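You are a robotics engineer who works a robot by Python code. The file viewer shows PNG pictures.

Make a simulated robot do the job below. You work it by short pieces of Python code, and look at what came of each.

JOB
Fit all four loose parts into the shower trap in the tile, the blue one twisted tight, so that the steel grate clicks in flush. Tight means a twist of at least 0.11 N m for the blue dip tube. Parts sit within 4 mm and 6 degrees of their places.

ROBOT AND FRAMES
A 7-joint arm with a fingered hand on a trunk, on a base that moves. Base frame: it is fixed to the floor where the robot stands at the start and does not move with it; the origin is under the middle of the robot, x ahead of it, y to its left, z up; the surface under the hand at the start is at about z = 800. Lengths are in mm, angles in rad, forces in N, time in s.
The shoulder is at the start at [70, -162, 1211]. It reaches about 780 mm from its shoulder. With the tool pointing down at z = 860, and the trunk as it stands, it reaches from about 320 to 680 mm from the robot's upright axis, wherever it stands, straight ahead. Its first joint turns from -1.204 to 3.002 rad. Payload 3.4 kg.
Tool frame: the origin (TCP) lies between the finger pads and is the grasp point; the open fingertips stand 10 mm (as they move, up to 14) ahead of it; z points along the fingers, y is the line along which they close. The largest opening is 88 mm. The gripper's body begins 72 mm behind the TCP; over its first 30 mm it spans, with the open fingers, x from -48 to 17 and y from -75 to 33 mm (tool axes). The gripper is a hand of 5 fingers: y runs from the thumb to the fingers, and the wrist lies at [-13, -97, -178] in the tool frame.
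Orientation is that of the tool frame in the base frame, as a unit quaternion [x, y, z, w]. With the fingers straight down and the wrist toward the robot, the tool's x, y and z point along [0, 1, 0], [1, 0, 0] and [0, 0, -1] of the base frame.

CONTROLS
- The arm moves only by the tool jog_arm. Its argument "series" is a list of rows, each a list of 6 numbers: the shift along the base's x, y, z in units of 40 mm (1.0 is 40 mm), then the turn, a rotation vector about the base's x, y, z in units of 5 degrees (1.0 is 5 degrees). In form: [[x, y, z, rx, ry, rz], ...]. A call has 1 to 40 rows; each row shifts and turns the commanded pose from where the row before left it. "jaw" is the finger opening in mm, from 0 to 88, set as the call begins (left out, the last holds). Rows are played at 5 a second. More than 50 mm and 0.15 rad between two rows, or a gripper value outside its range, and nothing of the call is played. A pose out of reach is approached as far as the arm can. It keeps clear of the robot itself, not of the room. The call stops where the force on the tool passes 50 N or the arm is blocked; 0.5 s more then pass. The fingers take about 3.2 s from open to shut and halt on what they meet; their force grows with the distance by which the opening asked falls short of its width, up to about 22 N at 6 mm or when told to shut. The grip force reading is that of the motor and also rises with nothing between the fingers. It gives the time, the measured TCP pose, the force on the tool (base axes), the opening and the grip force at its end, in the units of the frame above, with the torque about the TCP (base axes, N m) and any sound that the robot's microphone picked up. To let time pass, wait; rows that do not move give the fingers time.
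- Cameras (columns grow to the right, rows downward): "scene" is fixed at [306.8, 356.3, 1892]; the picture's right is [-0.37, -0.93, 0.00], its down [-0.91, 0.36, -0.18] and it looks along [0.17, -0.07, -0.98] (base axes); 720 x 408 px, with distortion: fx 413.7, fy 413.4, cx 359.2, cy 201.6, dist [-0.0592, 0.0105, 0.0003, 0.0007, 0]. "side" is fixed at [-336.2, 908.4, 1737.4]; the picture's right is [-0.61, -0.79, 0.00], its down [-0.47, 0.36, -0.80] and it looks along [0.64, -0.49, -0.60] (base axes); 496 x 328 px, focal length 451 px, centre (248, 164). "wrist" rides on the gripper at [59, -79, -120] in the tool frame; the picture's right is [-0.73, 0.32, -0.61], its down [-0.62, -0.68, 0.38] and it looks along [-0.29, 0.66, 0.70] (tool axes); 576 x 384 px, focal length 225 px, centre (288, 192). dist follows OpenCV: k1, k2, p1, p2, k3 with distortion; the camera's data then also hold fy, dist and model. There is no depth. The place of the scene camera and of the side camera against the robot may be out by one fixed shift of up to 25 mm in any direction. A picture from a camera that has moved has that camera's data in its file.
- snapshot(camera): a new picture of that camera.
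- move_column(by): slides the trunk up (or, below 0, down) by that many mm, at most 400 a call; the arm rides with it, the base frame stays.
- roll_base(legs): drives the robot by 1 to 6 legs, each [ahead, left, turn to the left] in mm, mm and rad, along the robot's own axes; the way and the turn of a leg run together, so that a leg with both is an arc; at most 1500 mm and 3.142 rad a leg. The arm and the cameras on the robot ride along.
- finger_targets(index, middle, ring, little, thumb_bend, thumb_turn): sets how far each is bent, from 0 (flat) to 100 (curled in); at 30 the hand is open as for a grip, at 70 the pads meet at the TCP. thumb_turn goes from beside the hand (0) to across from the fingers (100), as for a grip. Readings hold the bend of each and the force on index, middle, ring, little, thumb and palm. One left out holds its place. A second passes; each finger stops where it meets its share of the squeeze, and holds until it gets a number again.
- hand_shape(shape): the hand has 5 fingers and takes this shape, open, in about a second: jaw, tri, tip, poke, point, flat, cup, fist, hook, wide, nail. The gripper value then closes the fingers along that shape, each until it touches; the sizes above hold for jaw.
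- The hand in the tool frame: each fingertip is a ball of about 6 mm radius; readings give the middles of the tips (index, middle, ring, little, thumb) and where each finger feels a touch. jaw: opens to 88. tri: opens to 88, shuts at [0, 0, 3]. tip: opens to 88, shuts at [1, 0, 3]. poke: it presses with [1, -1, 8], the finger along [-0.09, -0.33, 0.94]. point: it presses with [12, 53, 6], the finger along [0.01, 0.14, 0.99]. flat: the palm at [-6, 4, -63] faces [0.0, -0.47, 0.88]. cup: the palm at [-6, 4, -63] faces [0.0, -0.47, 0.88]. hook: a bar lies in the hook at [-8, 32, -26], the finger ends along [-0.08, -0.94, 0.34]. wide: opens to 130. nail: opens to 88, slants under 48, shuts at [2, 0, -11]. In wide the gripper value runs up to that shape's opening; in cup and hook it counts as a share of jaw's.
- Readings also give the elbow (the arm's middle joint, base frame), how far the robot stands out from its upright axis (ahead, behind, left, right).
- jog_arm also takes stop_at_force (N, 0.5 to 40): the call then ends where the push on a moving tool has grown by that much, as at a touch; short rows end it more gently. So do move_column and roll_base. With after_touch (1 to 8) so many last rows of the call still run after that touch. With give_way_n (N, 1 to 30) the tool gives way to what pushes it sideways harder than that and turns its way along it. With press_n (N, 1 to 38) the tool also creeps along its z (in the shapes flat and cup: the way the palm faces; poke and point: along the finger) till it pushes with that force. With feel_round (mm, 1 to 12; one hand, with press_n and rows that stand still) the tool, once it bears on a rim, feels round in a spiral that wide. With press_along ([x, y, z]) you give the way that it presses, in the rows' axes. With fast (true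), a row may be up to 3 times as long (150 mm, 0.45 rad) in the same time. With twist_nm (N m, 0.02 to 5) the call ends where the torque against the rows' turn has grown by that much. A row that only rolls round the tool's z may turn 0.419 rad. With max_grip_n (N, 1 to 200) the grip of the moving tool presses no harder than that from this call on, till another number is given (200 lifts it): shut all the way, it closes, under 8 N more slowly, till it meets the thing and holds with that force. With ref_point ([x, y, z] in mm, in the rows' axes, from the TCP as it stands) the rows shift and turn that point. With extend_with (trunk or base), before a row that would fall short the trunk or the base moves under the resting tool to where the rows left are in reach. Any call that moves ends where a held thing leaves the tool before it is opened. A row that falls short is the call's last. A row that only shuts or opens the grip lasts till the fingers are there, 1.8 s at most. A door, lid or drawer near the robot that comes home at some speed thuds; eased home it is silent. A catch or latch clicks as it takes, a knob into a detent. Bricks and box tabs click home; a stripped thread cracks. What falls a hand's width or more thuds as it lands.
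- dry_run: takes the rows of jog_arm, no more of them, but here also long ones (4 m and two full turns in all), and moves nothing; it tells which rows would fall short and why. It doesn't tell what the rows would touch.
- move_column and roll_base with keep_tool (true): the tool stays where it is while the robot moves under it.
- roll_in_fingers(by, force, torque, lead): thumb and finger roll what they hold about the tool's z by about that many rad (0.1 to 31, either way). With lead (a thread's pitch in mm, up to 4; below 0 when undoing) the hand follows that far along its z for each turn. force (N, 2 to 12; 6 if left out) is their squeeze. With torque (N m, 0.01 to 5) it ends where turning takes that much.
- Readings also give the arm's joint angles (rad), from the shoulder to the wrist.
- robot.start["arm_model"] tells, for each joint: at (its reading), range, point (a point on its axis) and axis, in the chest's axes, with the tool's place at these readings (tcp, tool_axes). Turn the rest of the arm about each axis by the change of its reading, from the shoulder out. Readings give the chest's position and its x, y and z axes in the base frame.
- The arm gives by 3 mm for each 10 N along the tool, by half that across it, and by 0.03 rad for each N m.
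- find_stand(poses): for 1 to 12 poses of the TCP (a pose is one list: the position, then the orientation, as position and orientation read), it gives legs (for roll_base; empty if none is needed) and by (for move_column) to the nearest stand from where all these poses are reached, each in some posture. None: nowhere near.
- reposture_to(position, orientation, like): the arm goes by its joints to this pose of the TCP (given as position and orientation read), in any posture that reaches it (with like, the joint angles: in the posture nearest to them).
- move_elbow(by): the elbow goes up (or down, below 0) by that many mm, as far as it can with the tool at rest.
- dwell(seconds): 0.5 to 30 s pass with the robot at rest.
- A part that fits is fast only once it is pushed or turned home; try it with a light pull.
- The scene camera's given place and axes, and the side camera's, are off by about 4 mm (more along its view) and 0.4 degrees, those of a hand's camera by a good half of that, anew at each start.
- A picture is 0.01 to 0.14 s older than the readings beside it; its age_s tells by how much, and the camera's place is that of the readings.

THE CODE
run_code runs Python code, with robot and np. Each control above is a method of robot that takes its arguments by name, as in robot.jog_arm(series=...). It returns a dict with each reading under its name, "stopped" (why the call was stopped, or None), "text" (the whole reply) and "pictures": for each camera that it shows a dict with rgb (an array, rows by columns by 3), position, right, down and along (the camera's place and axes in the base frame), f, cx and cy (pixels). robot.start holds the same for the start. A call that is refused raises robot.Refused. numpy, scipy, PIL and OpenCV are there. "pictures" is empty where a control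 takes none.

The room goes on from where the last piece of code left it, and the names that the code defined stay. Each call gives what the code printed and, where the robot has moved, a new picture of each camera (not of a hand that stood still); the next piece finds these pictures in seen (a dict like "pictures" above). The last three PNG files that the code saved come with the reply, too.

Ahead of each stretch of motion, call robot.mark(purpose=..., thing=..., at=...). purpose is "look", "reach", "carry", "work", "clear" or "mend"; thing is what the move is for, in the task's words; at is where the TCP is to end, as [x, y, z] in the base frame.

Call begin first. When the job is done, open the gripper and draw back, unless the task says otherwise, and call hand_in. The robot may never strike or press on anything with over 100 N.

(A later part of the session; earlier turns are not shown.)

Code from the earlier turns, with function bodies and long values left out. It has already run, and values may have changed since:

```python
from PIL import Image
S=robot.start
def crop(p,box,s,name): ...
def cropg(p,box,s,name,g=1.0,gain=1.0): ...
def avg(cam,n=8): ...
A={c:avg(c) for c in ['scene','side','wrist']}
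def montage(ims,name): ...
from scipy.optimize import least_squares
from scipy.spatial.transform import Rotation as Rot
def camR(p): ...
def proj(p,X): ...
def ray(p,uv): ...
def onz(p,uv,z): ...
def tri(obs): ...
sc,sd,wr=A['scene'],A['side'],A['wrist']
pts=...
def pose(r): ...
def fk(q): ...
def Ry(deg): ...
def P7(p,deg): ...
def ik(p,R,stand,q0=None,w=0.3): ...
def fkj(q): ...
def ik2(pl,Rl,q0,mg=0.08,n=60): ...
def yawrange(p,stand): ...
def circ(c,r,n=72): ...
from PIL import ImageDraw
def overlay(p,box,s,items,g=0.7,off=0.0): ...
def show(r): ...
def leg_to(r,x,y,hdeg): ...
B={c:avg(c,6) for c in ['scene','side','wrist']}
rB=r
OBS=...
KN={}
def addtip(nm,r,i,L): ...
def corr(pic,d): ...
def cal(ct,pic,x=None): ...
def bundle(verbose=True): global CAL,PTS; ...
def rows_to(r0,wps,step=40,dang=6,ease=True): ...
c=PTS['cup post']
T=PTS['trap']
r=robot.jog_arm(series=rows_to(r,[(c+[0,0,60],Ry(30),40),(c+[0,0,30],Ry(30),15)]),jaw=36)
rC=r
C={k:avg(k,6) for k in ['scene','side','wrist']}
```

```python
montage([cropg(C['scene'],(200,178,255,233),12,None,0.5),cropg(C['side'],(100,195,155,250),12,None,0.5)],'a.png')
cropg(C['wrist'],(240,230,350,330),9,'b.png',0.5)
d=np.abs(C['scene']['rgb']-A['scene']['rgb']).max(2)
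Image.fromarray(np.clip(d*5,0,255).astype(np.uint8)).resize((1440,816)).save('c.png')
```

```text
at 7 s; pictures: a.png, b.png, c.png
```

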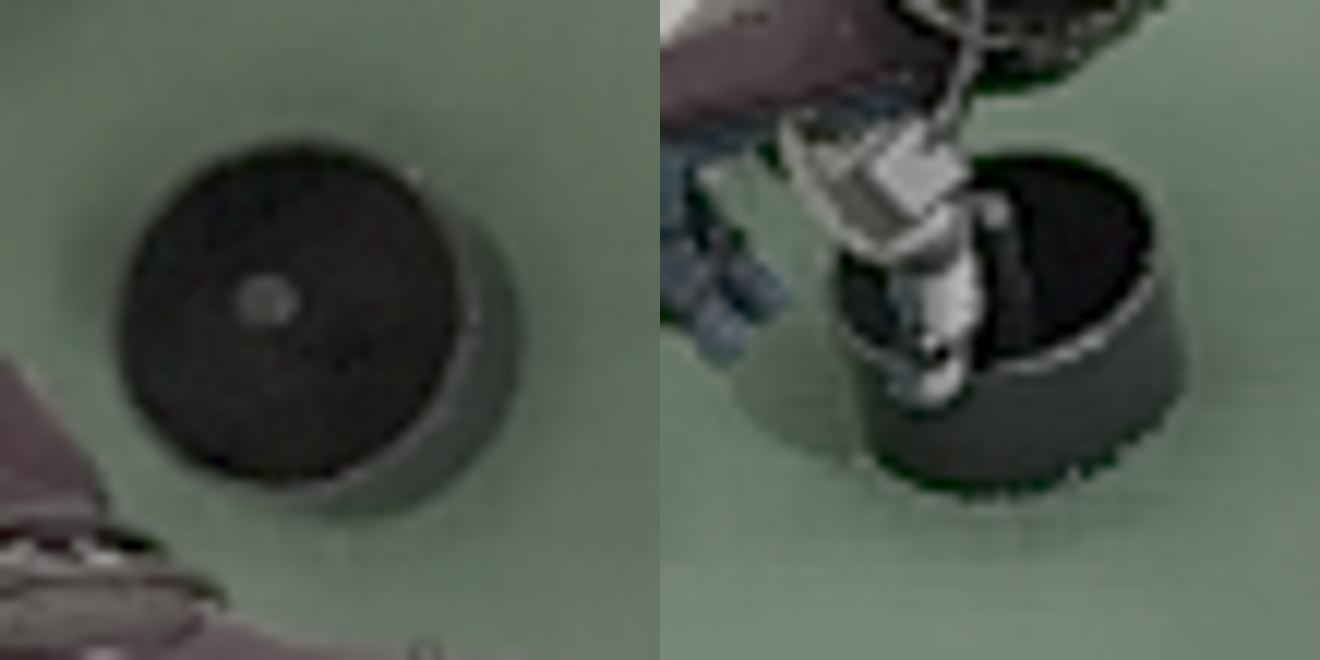

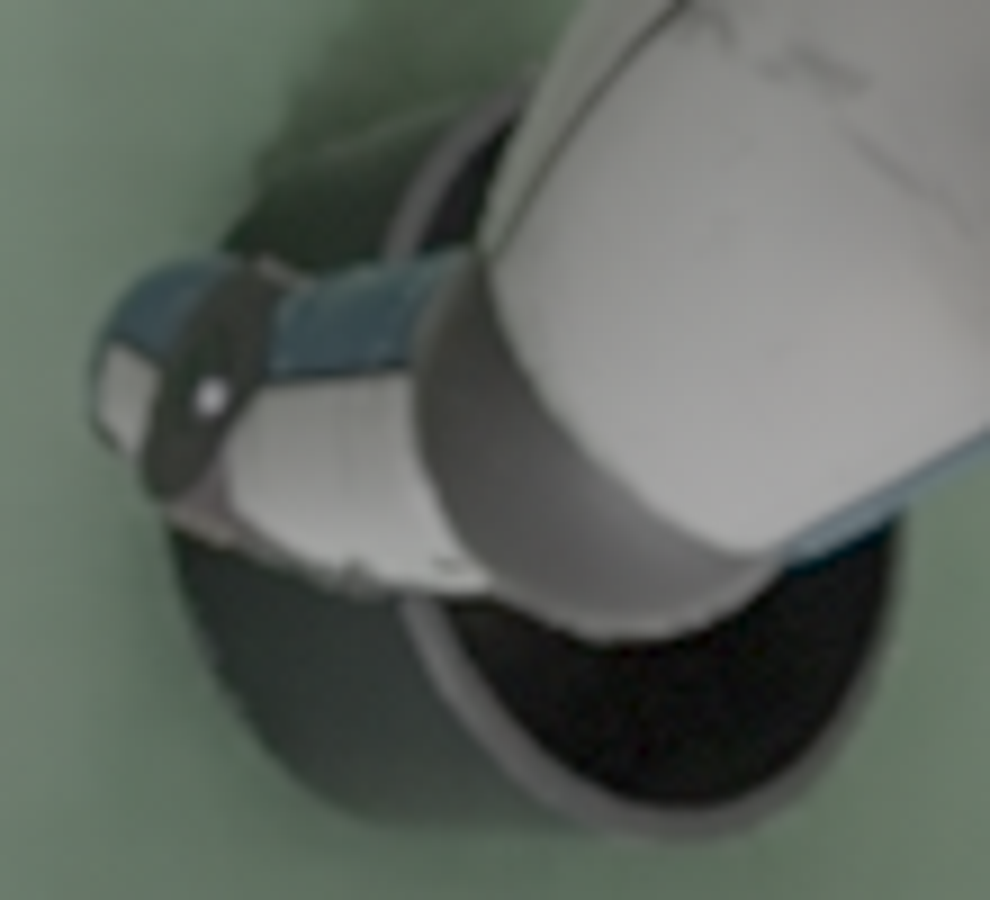

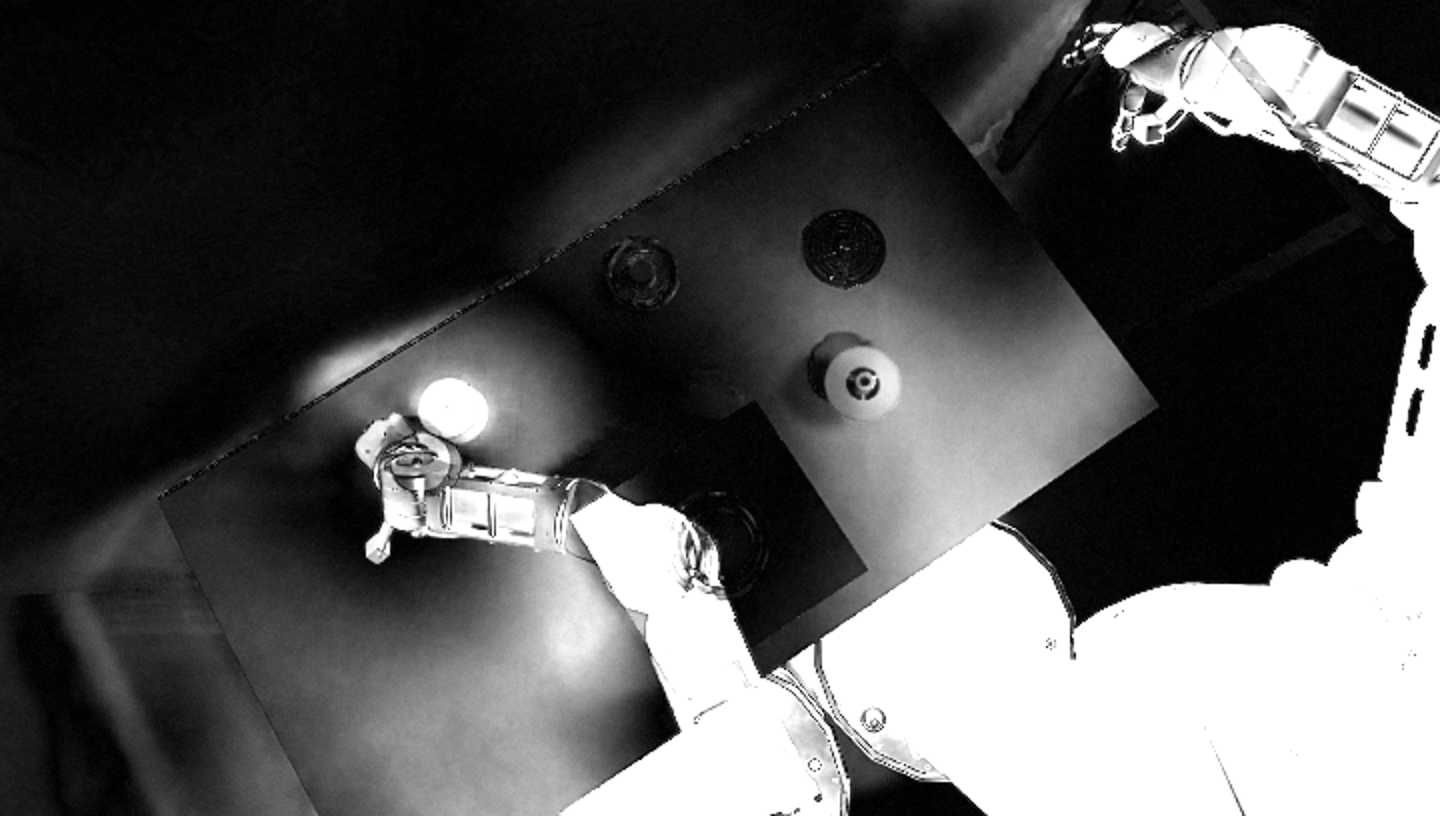

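```python
OBS+=[('cup2','scene',C['scene'],(200+267/12,178+298/12),.35),('cup2','side',C['side'],(100+(988-660)/12,195+209/12),.5)]
addtip('ix2',rC,0,[('wrist',C['wrist'],(130+599/4,130+297/4),.7),('side',C['side'],(80+226/9,160+568/9),.6)])
addtip('md2',rC,1,[('wrist',C['wrist'],(130+657/4,130+346/4),.7),('side',C['side'],(80+259/9,160+539/9),.6)])
addtip('th2',rC,4,[('side',C['side'],(80+378/9,160+598/9),.7)])
bundle()
c=PTS['cup2']
W=cal('wrist',C['wrist'])
p,R=pose(rC);tp=p+R.apply(rC['fingertips'])
items=[(circ(c-[0,0,17],38.5),'red'),(circ(c-[0,0,17],36),'yellow'),(circ([c[0],c[1],801],38.5),'cyan'),(tp,'red')]
overlay(W,(230,180,350,330),7,items,0.5).save('a.png')
T=PTS['trap']
for y1 in (15,22,30):
    rows=rows_to(r,[(c+[0,0,25],Ry(y1)),(c+[0,0,-8],Ry(y1)),(c+[-20,-20,125],Ry(y1)),(T+[0,0,80],Ry(35)),(T+[0,0,-40],Ry(35))],step=48)
    print(y1,len(rows),robot.dry_run(series=rows)['text'].split('\n')[0][:300])
```

```text
[-3.801 -1.036 -8.929] [[-0.571 -1.327  2.605  0.001  0.001 -0.006]
 [ 1.087  0.551 -3.547 -0.002  0.    -0.001]
 [ 1.591  0.413  1.562 -0.     0.002 -0.001]] 9.22811681742838
cup post [550.306 660.799 863.364]
cup rim [550.017 661.507 846.425]
cup2 [604.315 606.833 862.407]
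flange [443.291 101.171 846.741]
grate [632.485  40.9   807.977]
hub [444.137 101.147 860.563]
sieve knob [691.847 311.349 827.864]
sieve rim [692.359 311.946 819.415]
t1 [464.904 243.98  901.824]
t2 [229.81  195.089 902.763]
t3 [410.469 498.31  903.45 ]
t4 [177.82  447.694 901.682]
table1 [ 883.888 -148.755  797.929]
table2 [ 278.59  -272.756  803.162]
trap [319.732 347.363 902.54 ]
15 18 every row is in reach
22 17 every row is in reach
30 17 every row is in reach
at 7 s; pictures: scene, wrist, side, a.png
```

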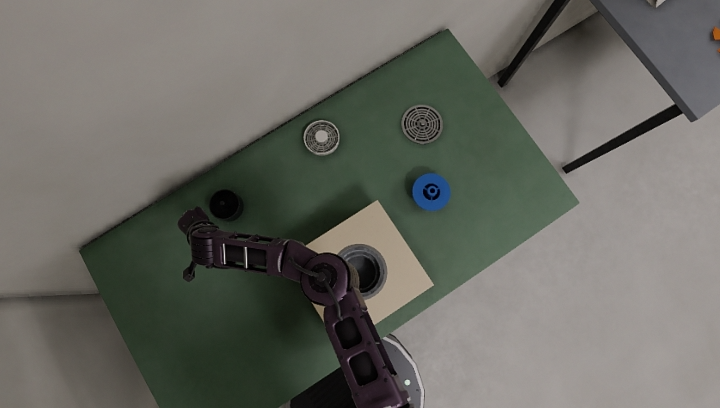

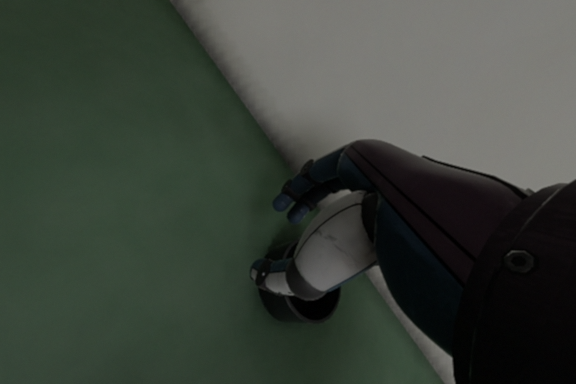

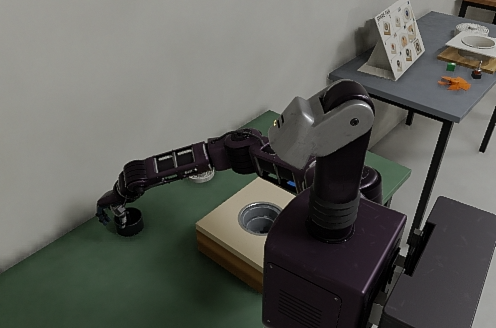

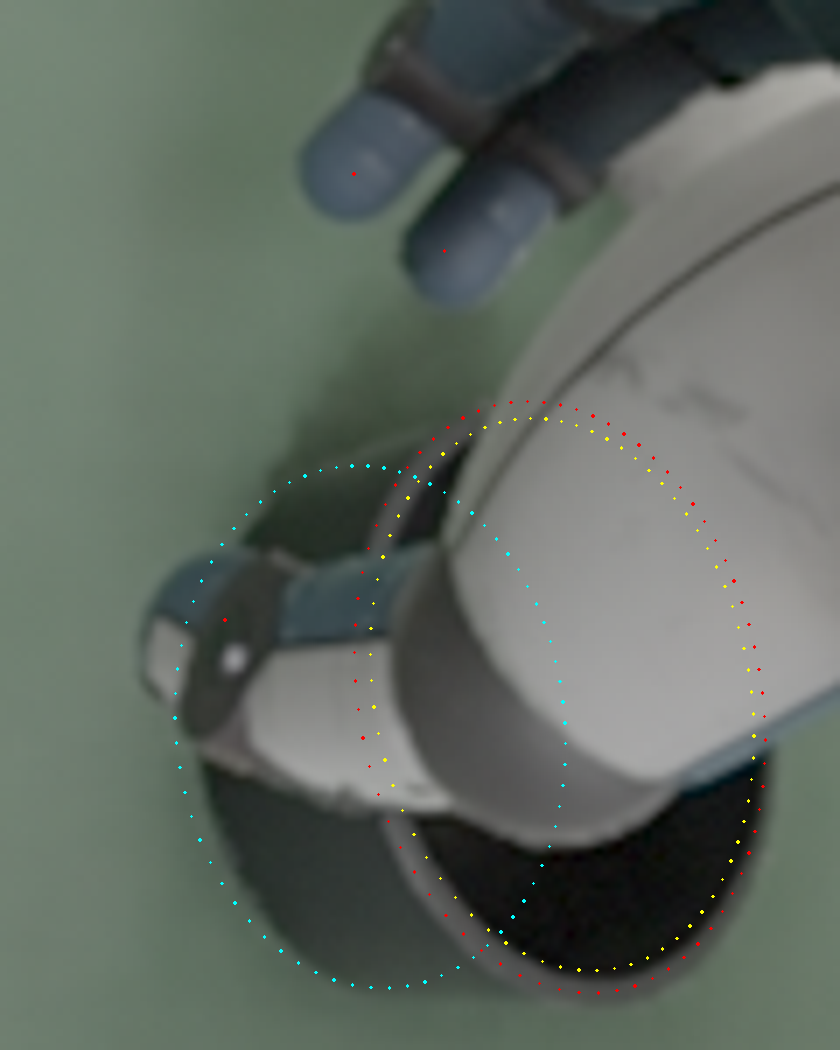

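```python
g=np.array([604.0,606.3,857])
robot.mark(purpose='reach',thing='black cup',at=g.tolist())
r=robot.jog_arm(series=rows_to(r,[(g+[-8,8,30],Ry(28),25),(g+[0,0,18],Ry(28),18),(g,Ry(28),9)]));show(r)
def snap(n=6):
    out={}
    for cam in ['scene','side','wrist']:
        L=[robot.snapshot(camera=cam)['pictures'][cam] for i in range(n if cam=='wrist' else 2)]
        p=dict(L[-1]); p['rgb']=np.mean([l['rgb'].astype(float) for l in L],0);out[cam]=p
    return out
rD=r;D=snap()
W=cal('wrist',D['wrist'])
p,R=pose(r);tp=p+R.apply(r['fingertips'])
items=[(circ(c-[0,0,17],39.5),'red'),(circ(c-[0,0,17],37),'yellow'),(circ([c[0],c[1],801],39.5),'cyan'),(circ(c,6,16),'lime'),(tp,'red')]
overlay(W,(170,160,340,320),6,items,0.5).save('a.png')
```

```text
stopped : None
t : 8.9
position : [603.5, 605.3, 857.2]
wrist_force : [0.0, 0.5, -0.3]
moment : [0.03, 0.0, -0.01]
finger_gap : 36.0
gripper_force : 0.0
bend : [54.0, 54.0, 95.0, 96.0, 53.0, 100.0]
finger forces : [0.0, 0.0, 0.0, 0.1, 0.0, 0.0]
fingertips : [[6.7, 24.4, 3.0], [-7.0, 24.5, 3.4], [-20.6, -5.7, -46.9], [-31.6, -7.3, -51.3], [0.0, -24.4, 1.8]]
joint angles : [1.264, 0.335, -1.6, 0.672, -1.841, 0.637, -2.838]
robot x, y, heading : [-102.2, 521.4, 0.326]
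chest position : [-99.3, 522.2, 1208.4]
ypr [28.407  0.314  0.08 ]
joints allow a turn about the tool's z of : [0.873, 0.0]
at 9 s; pictures: scene, wrist, side, a.png
```

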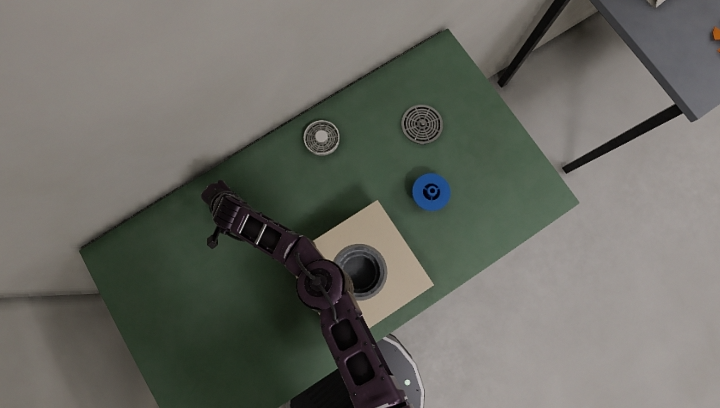

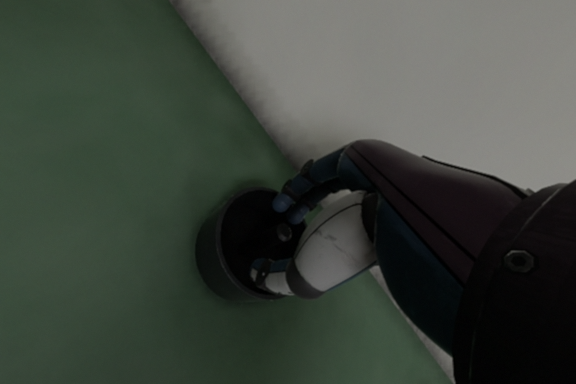

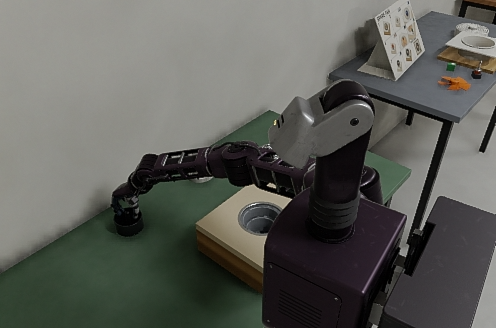

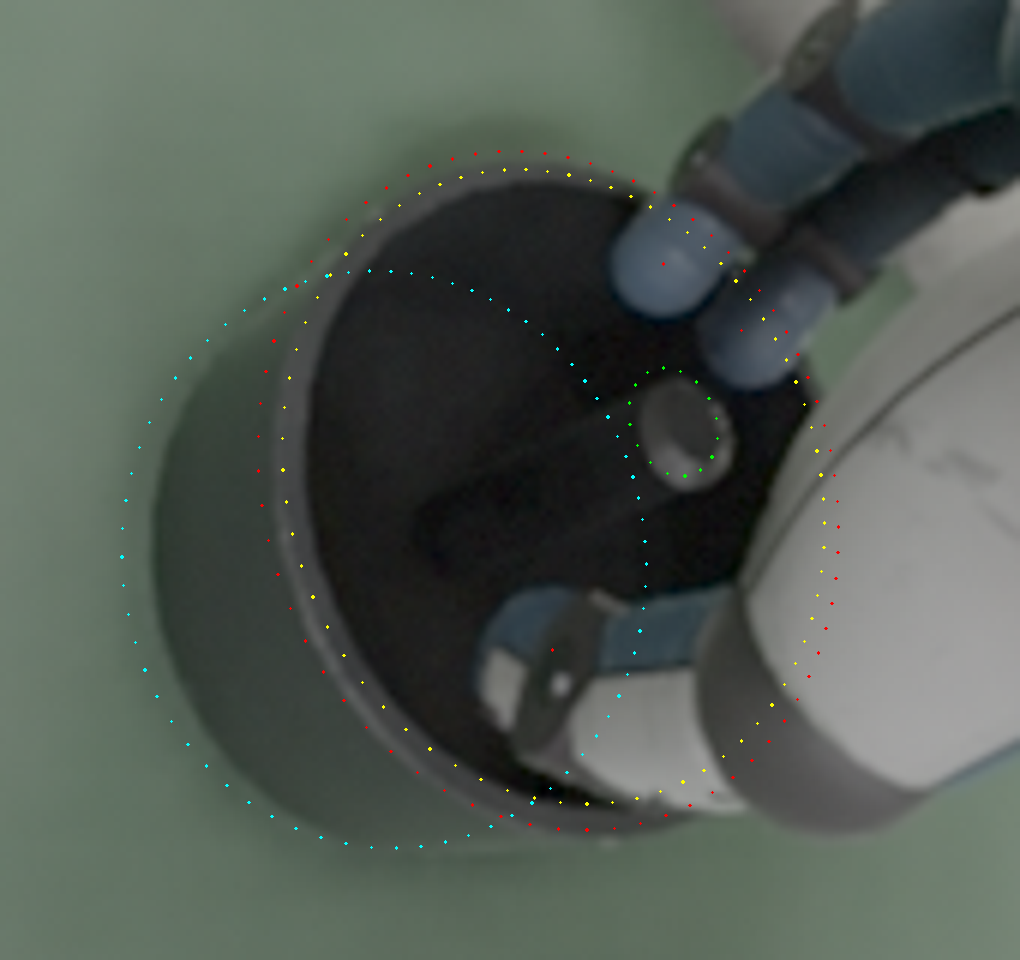

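```python
OBS+=[('cup2','wrist',D['wrist'],(170+687/6,160+433/6),.5)]
bundle(False);c=PTS['cup2'];print(c,R.inv().apply(c-p))
Z=[0,0,0,0,0,0]
r=robot.jog_arm(series=[Z],jaw=0,max_grip_n=14);print(r['text'])
rE=r;E=snap()
W=cal('wrist',E['wrist'])
p,R=pose(r);tp=p+R.apply(r['fingertips'])
items=[(circ(c-[0,0,17],39.5),'red'),(circ(c-[0,0,17],37),'yellow'),(circ([c[0],c[1],805],39),'cyan'),(circ(c,6,16),'lime'),(tp,'red')]
overlay(W,(170,160,340,320),6,items,0.5).save('a.png')
```

```text
[604.336 605.375 863.338] [-0.323  0.738 -6.142]
t: 11.0
position: [603.5, 605.3, 857.2]
orientation: [0.512, 0.859, -0.001, -0.001]
wrist_force: [0.1, 0.4, -0.5]
mean force: [0.05, 0.01, -0.02]
moment: [0.0, -0.04, 0.0]
finger_gap: 4.6
gripper_force: 9.6
shape: tri
bend: [70.0, 70.0, 98.0, 99.0, 66.0, 100.0]
finger forces: [2.9, 4.8, 0.0, 0.1, 7.9, 0.0]
fingertips: [[7.7, 5.6, 3.7], [-8.5, 7.0, 2.9], [-21.5, -5.6, -50.5], [-29.3, -6.3, -54.6], [0.9, -9.3, 1.6]]
touch: [[3.7, 2.9, 2.8], [-6.2, 3.9, 2.8], -, -, [-0.7, -6.3, 2.1]]
joint angles: [1.264, 0.335, -1.6, 0.674, -1.845, 0.637, -2.834]
elbow: [310.7, 414.1, 1118.1]
joints allow a turn about the tool's z of: [0.873, 0.0]
trunk travel left (down, up): [-697.0, 243.0]
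robot x, y, heading: [-102.2, 521.4, 0.326]
stands out: [736.0, 261.0, 261.0, 297.0]
chest position: [-99.5, 522.1, 1208.4]
chest axes: [[0.9465, 0.3228, -0.0013], [-0.3228, 0.9465, 0.0013], [0.0016, -0.0008, 1.0]]
at 11 s; pictures: scene, wrist, side, a.png
```

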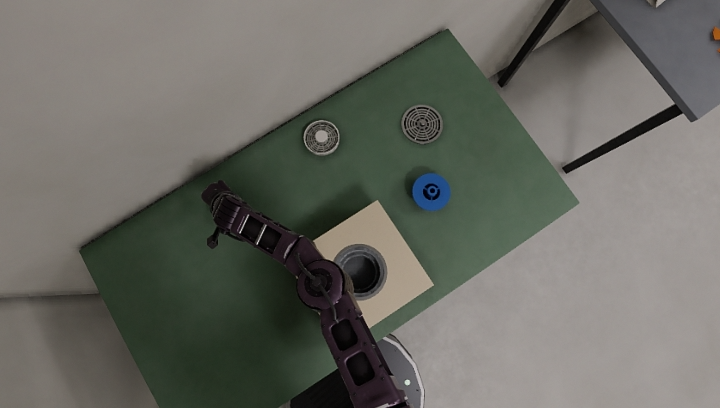

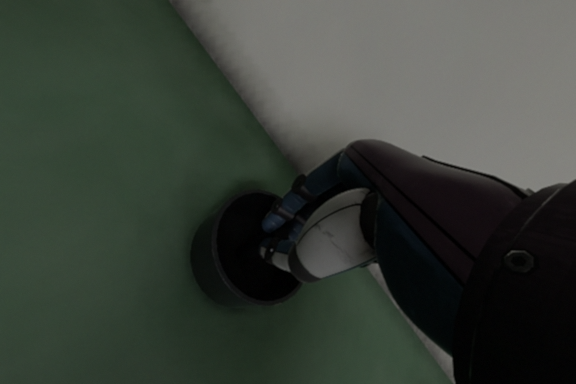

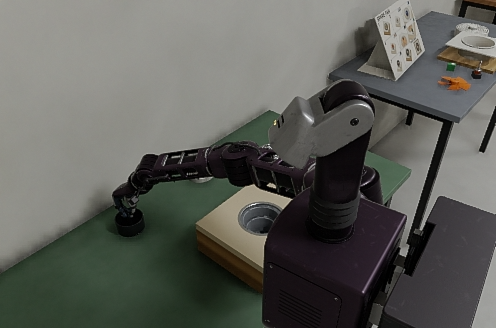

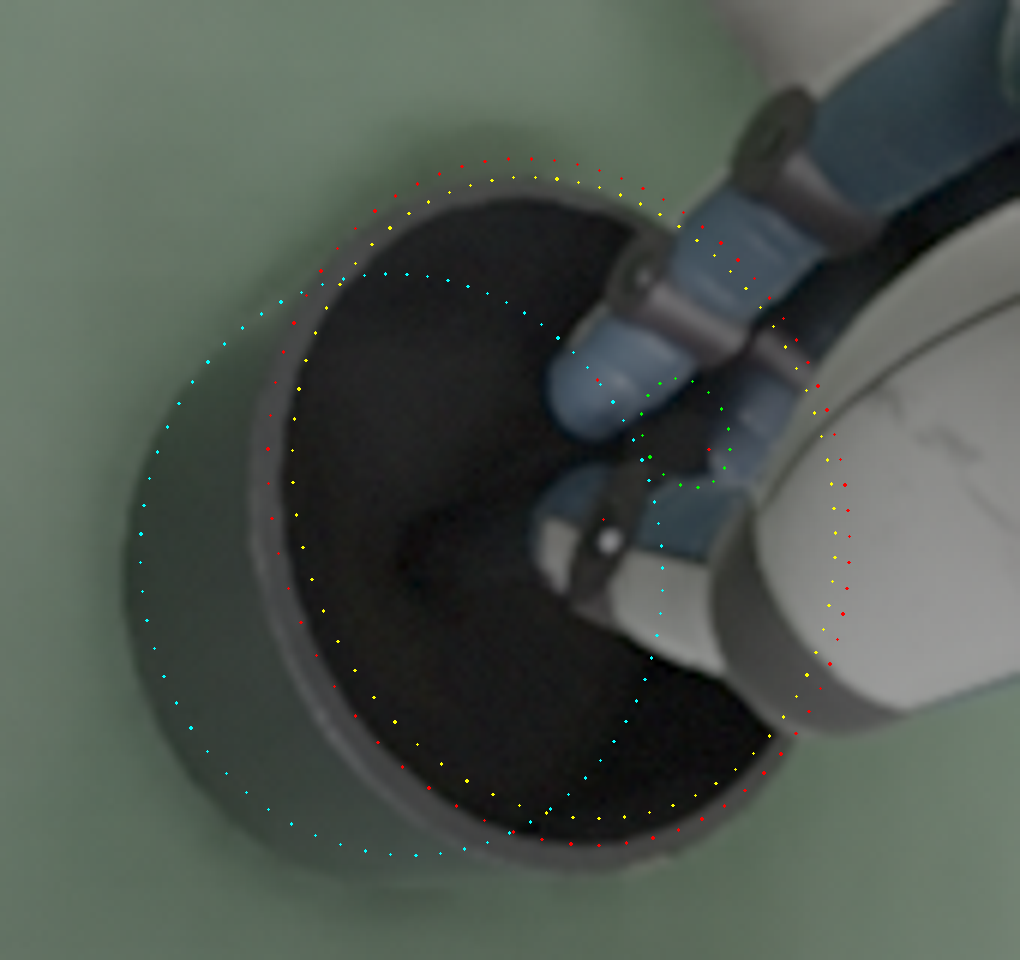

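```python
T=PTS['trap'].copy();print(T)
robot.mark(purpose='carry',thing='black cup',at=[float(T[0]),float(T[1]),870])
p,R=pose(r)
rows=rows_to(r,[(p+[0,0,20],Ry(28),10),(p+[-15,-12,80],Ry(28),25),(p+[-60,-55,125],Ry(29),30),(T+[75,65,88],Ry(34),35),(T+[45,38,86],Ry(35),20)])
print(robot.dry_run(series=rows)['text'].split('\n')[0])
r=robot.jog_arm(series=rows);show(r)
rF=r;F=snap()
W=cal('wrist',F['wrist'])
items=[(circ(T,65),'red'),(circ(T-[0,0,7],50),'yellow'),(circ(T-[0,0,38],41),'cyan')]
overlay(W,(100,170,330,384),5,items,0.6).save('a.png')
cropg(W,(110,225,290,384),7,'b.png',0.7)
```

```text
[320.241 346.882 902.172]
every row is in reach
stopped : None
t : 15.8
position : [363.3, 387.2, 989.3]
wrist_force : [0.6, -0.2, -1.1]
moment : [0.01, -0.02, 0.0]
finger_gap : 3.2
gripper_force : 10.1
bend : [70.0, 68.0, 100.0, 100.0, 66.0, 100.0]
finger forces : [4.5, 9.6, 0.0, 0.0, 8.8, 0.1]
fingertips : [[8.5, 3.6, 3.5], [-6.3, 6.7, 2.6], [-21.1, -3.4, -55.3], [-32.0, -4.8, -59.3], [0.6, -10.2, 2.7]]
joint angles : [1.443, 1.576, -1.618, 2.313, -2.049, 0.878, -2.522]
robot x, y, heading : [-102.2, 521.4, 0.326]
chest position : [-100.8, 521.1, 1209.9]
ypr [34.616 -0.251  0.261]
touch : [[3.2, 1.1, 3.2], [-4.3, 4.5, 4.0], None, None, [-0.2, -6.0, 2.9]]
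joints allow a turn about the tool's z of : [0.698, -0.175]
at 16 s; pictures: scene, wrist, side, a.png, b.png
```

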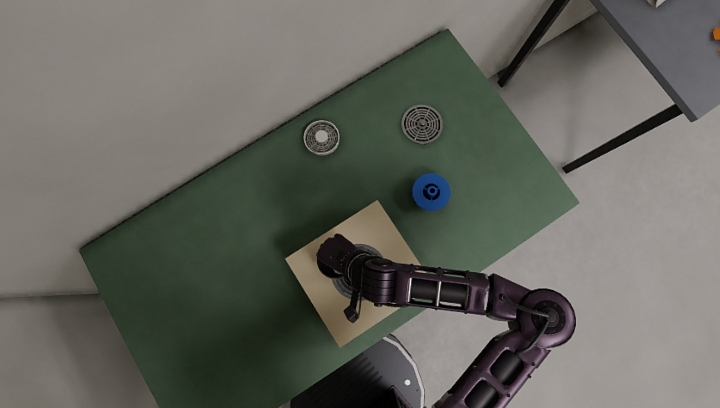

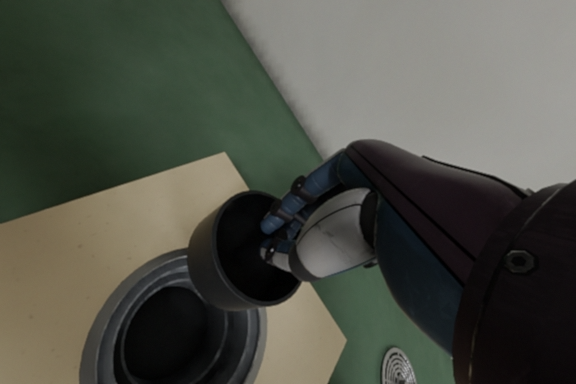

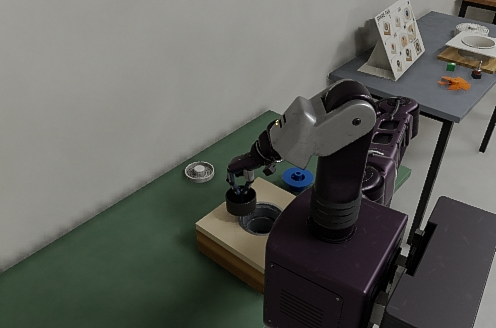

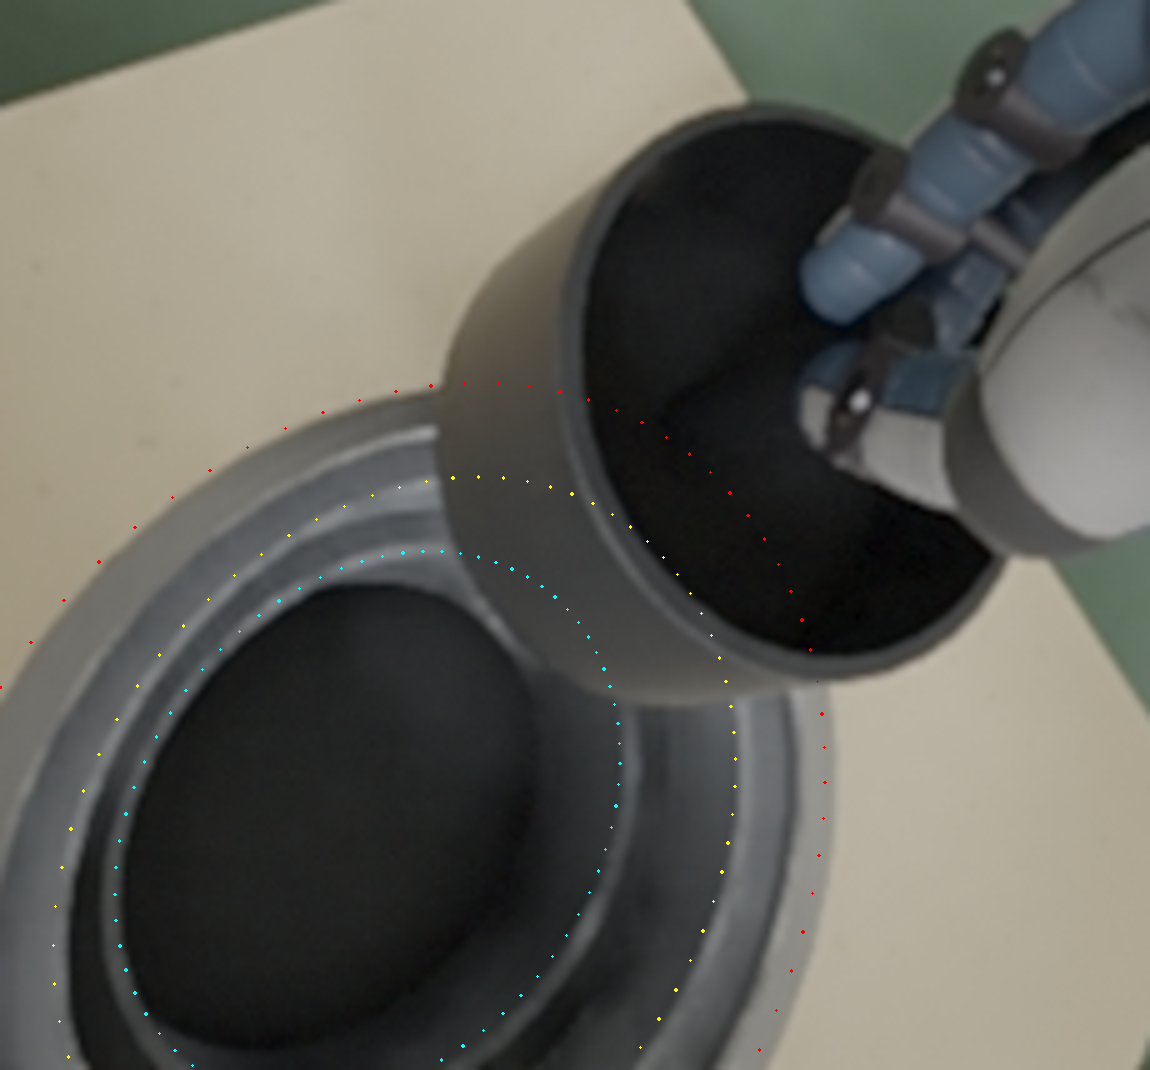

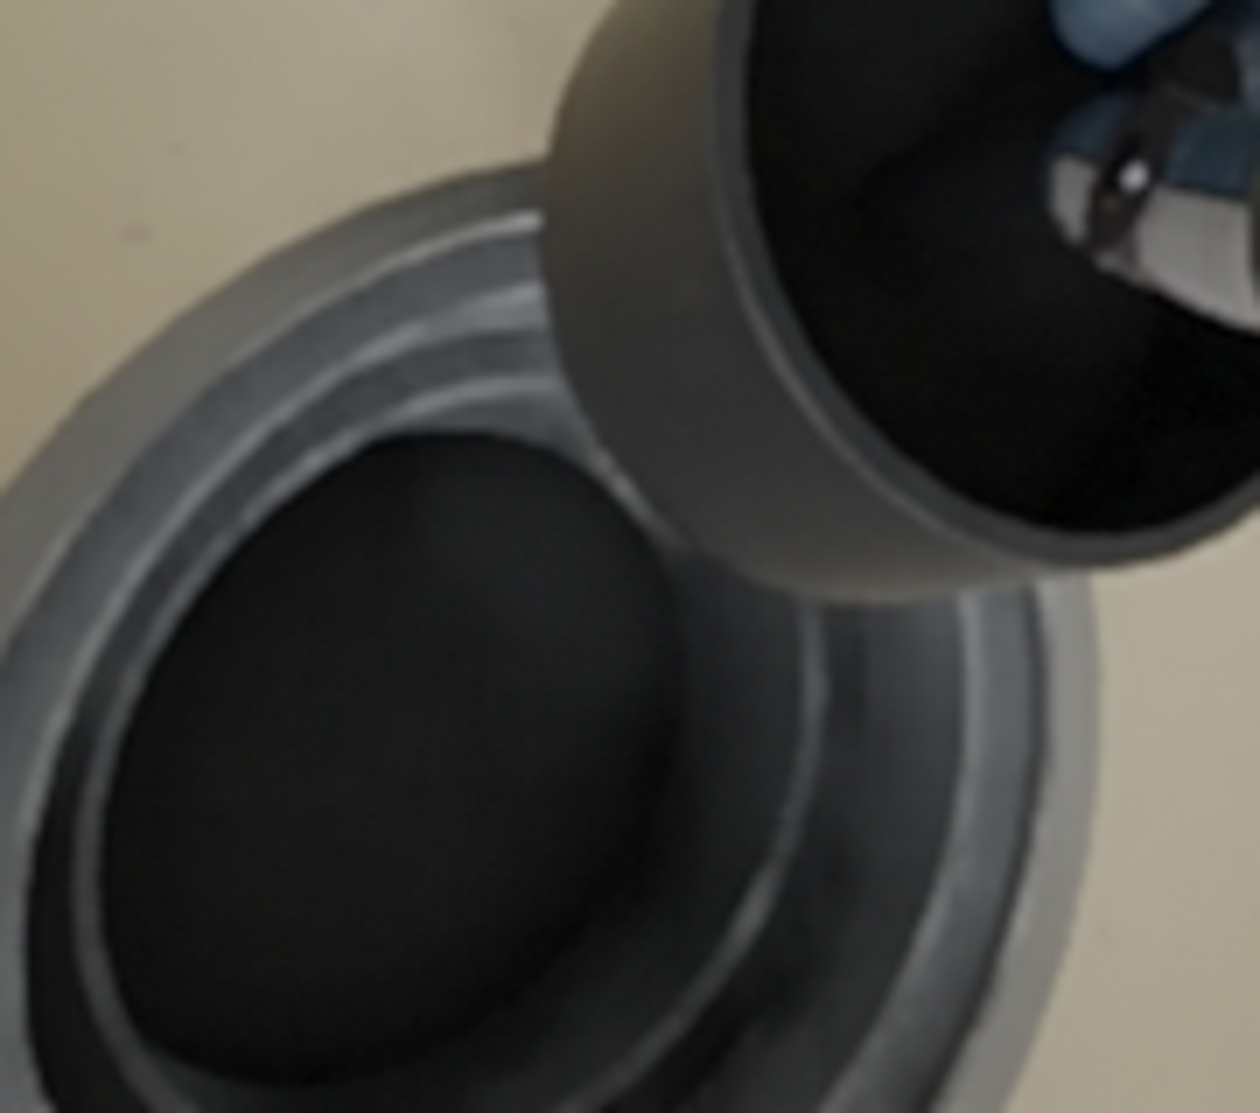

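```python
from scipy.ndimage import map_coordinates,gaussian_filter
def edges(pic,X,sign=0,w=3,ch=None,thr=0.8):
    """X: polyline of 3D points; returns edge pixels near its projection. sign +1: brighter outward"""
    g=pic['rgb'].mean(2) if ch is None else pic['rgb']@np.array(ch,float)
    uv=proj(pic,X);t=np.gradient(uv,axis=0);n=np.c_[t[:,1],-t[:,0]];n/=np.linalg.norm(n,axis=1)[:,None]
    cen=uv.mean(0)
    if np.mean(np.sum((uv-cen)*n,1))<0:n=-n
    s=np.arange(-w,w+.01,.1);out=[]
    for a,b in zip(uv,n):
        if not(3<a[0]<g.shape[1]-3 and 3<a[1]<g.shape[0]-3):out.append([np.nan]*2);continue
        tt=np.array([-b[1],b[0]])
        v=np.mean([map_coordinates(g,[a[1]+s*b[1]+k*tt[1]-.5,a[0]+s*b[0]+k*tt[0]-.5],order=1) for k in(-1,0,1)],0)
        d=gaussian_filter(np.gradient(v,.1),5,mode='nearest');d=np.abs(d) if sign==0 else d*sign
        i=np.argmax(d)
        out.append(a+s[i]*b if 0<i<len(s)-1 and d[i]>thr else [np.nan]*2)
    return np.array(out)
def circ3(c,rad,tilt=(0,0),dz=0,n=72):
    X=circ([0,0,dz],rad,n);return np.array(c)+Rot.from_rotvec([tilt[0],tilt[1],0]).apply(X)
def cdist(pic,X,uv):
    P=proj(pic,X);a=P[:-1];b=P[1:];d=b-a
    t=np.clip(((uv[:,None]-a)*d).sum(2)/(d*d).sum(1),0,1);q=a+t[...,None]*d;e=uv[:,None]-q
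    i=np.argmin((e*e).sum(2),1);ee=e[np.arange(len(uv)),i];dd=d[i]
    return (ee[:,0]*dd[:,1]-ee[:,1]*dd[:,0])/np.linalg.norm(dd,axis=1)
def ok(uv,f=None):
    uv=uv[~np.isnan(uv[:,0])]
    return uv if f is None else uv[f(uv[:,0],uv[:,1])]
def mark2(im,box,s,uv,col):
    d=ImageDraw.Draw(im)
    for u,v in (uv-box[:2])*s:d.line((u-3,v,u+3,v),fill=col);d.line((u,v-3,u,v+3),fill=col)
    return im
W=cal('wrist',F['wrist'])
eT=ok(edges(W,circ(T,64.5,120),1,4,ch=[1,0,-1]),lambda u,v:~((u>182)&(v<312)))
eS=ok(edges(cal('scene',sc),circ(T,64.5,60),1,2,ch=[1,0,-1]));eD=ok(edges(cal('side',sd),circ(T,64.5,60),1,2,ch=[1,0,-1]))
def f(x): return np.r_[cdist(W,circ(x[:3],x[3],180),eT),cdist(cal('scene',sc),circ(x[:3]+[x[4],x[5],0],x[3],180),eS),cdist(cal('side',sd),circ(x[:3]+[x[6],x[7],0],x[3],180),eD),x[4:]*.2]
s=least_squares(f,np.r_[T,64.5,0,0,0,0],loss='soft_l1',f_scale=.3);print(s.x,np.std(s.fun))
for z in (900,902,904):
    s=least_squares(lambda x:cdist(W,circ([x[0],x[1],z],x[2],180),eT),[T[0],T[1],64.5]);print(z,s.x,np.std(s.fun))
montage([overlay(W,(210,137,240,167),16,[(PTS['t3'],'red')]),overlay(W,(330,326,360,356),16,[(PTS['t1'],'red')])],'a.png')
cropg(F['side'],(215,155,285,240),11,'b.png',0.6)
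cropg(W,(180,180,310,320),7,'c.png',0.55)
```

```text
[320.014 345.864 905.865  64.725   0.857   0.68   -1.022   2.552] 0.209051410013305
900 [321.504 344.6    66.605] 0.1454750238073086
902 [320.995 345.027  65.967] 0.14547502377937668
904 [320.487 345.454  65.329] 0.14547502397613585
at 16 s; pictures: a.png, b.png, c.png
```

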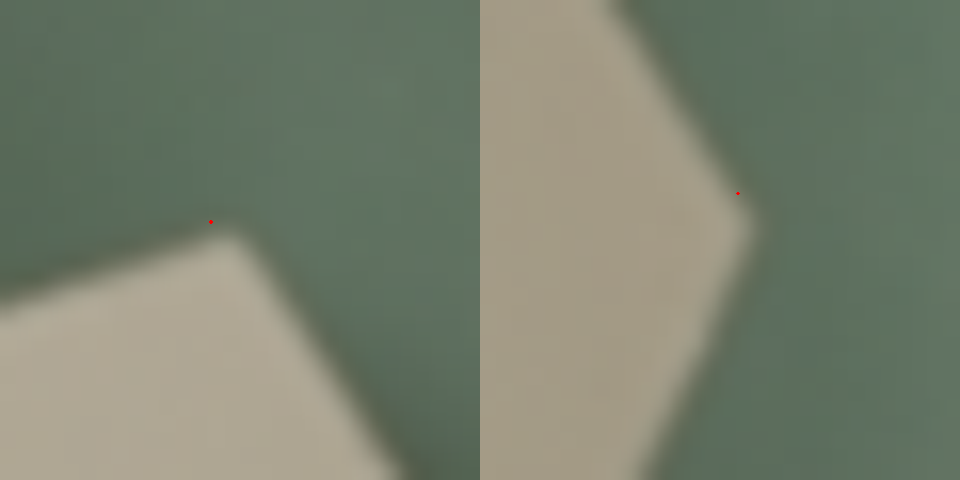

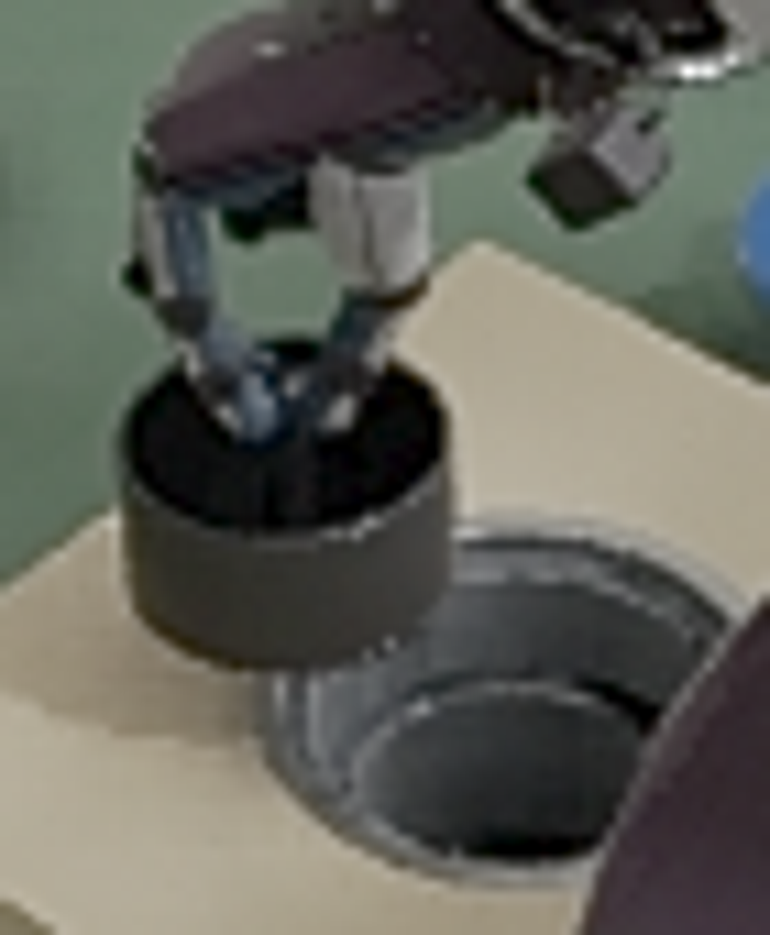

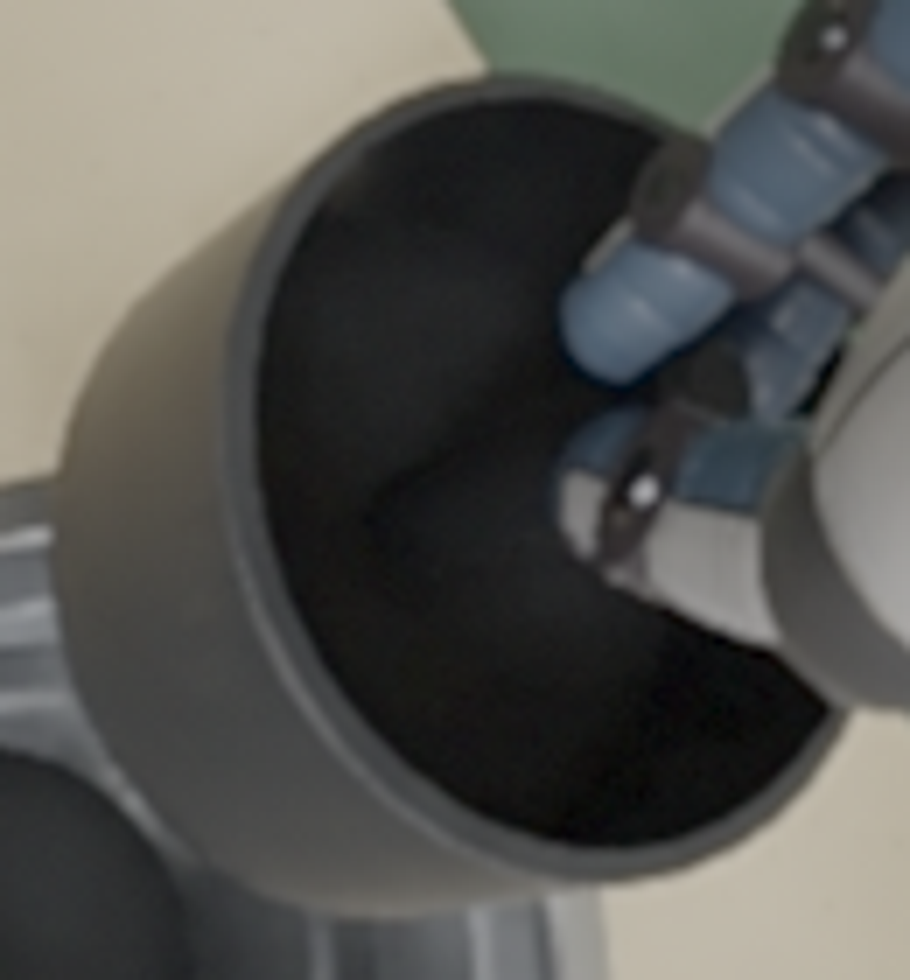

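```python
OBS=[o for o in OBS if not(o[0]=='t3' and o[1]=='wrist')]
OBS+=[('t3','wrist',F['wrist'],(210+236/16,137+230/16),.5),('t1','wrist',F['wrist'],(330+(757-480)/16,326+225/16),.5)]
bundle()
c=PTS['cup2']
WD=cal('wrist',D['wrist']);W=cal('wrist',F['wrist'])
eRD=ok(edges(WD,circ(c-[0,0,17],36,90),1,3),lambda u,v:(u<274)&~((u>250)&(v>250)))
eBD=ok(edges(WD,circ([c[0],c[1],806],38,90),1,4,ch=[0,1,0]),lambda u,v:((u<208)&(v<260))|((u<232)&(v>=260)))
def f(x):return np.r_[cdist(WD,circ([c[0],c[1],x[0]],x[1],180),eRD),cdist(WD,circ([c[0],c[1],x[2]],x[3],180),eBD)]
s=least_squares(f,[846,36,806,38],loss='soft_l1',f_scale=.3);print('geom',s.x,np.std(s.fun),len(eRD),len(eBD));zr,rr,zb,rb=s.x
p,R=pose(rF)
post=np.array([180+706/7,180+380/7])
top=onz(W,post,p[2]+6);print('top tool',R.inv().apply(top-p))
x=np.r_[top,0,0]
eB=np.array([(60,470),(75,405),(105,340),(52,560),(58,630),(85,720),(130,800),(200,868),(290,908),(370,918)])/7+180
for it in range(3):
    eR=ok(edges(W,circ3(x[:3],rr,x[3:],zr-c[2],90),1,5 if it==0 else 2),lambda u,v:((u<270)|((v>285)&(u<296))))
    def f(x):return np.r_[cdist(W,circ3(x[:3],rr,x[3:],zr-c[2],180),eR),cdist(W,circ3(x[:3],rb,x[3:],zb-c[2],180),eB),(proj(W,x[:3])[0]-post)]
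    s=least_squares(f,x,loss='soft_l1',f_scale=.5);x=s.x
print(x,np.degrees(x[3:]),np.std(s.fun),s.fun[-12:])
ax=Rot.from_rotvec([x[3],x[4],0]).apply([0,0,-1])
print('top tool',R.inv().apply(x[:3]-p),'axis tool',R.inv().apply(ax),'bottom tool',R.inv().apply(x[:3]+61*ax-p))
items=[(circ3(x[:3],rr,x[3:],zr-c[2]),'yellow'),(circ3(x[:3],rb,x[3:],zb-c[2]),'cyan'),(circ3(x[:3],5.5,x[3:],0,12),'lime')]
overlay(W,(180,180,310,320),7,items,0.55).save('a.png')
overlay(cal('side',F['side']),(215,155,285,240),11,items,0.55).save('b.png')
xcup=x
for z in (902,904):
    s=least_squares(lambda x:cdist(W,circ([x[0],x[1],z],x[2],180),eT),[T[0],T[1],64.5]);print(z,s.x,np.std(s.fun))
```

```text
[-2.32  -2.715 -8.755] [[ 0.095 -1.475  3.339  0.     0.    -0.005]
 [ 0.519  0.529 -4.578 -0.003  0.001 -0.001]
 [ 1.296  0.439  3.292  0.     0.003 -0.002]] 13.053900361158666
cup post [551.5   660.004 862.385]
cup rim [551.39  660.571 845.273]
cup2 [605.576 605.307 861.87 ]
flange [444.298  99.952 846.264]
grate [633.232  39.777 807.504]
hub [445.151  99.921 860.094]
sieve knob [693.633 310.113 826.179]
sieve rim [693.667 310.644 818.355]
t1 [465.655 242.288 901.849]
t2 [230.895 193.777 902.312]
t3 [412.294 496.811 902.885]
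t4 [178.944 446.415 900.985]
table1 [ 884.222 -149.445  797.743]
table2 [ 279.399 -273.396  803.232]
trap [320.902 346.046 901.861]
res ix2 wrist [0.958 0.704]
geom [845.599  36.362 806.812  39.187] 0.14411489662316584 39 29
top tool [ 0.186 -1.272 -6.005]
[ 358.562  388.124 1000.813   -0.065    0.019] [-3.714  1.103] 0.6889931494021282 [ 0.851  0.234 -0.297  0.765  0.391 -0.092 -0.712 -0.788  0.262  1.353  0.171 -2.651]
top tool [  3.504  -3.325 -11.512] axis tool [-0.047 -0.057  0.997] bottom tool [ 0.643 -6.801 49.322]
902 [321.598 345.3    65.683] 0.1458219740756663
904 [321.088 345.727  65.044] 0.14582197409669506
at 16 s; pictures: a.png, b.png
```

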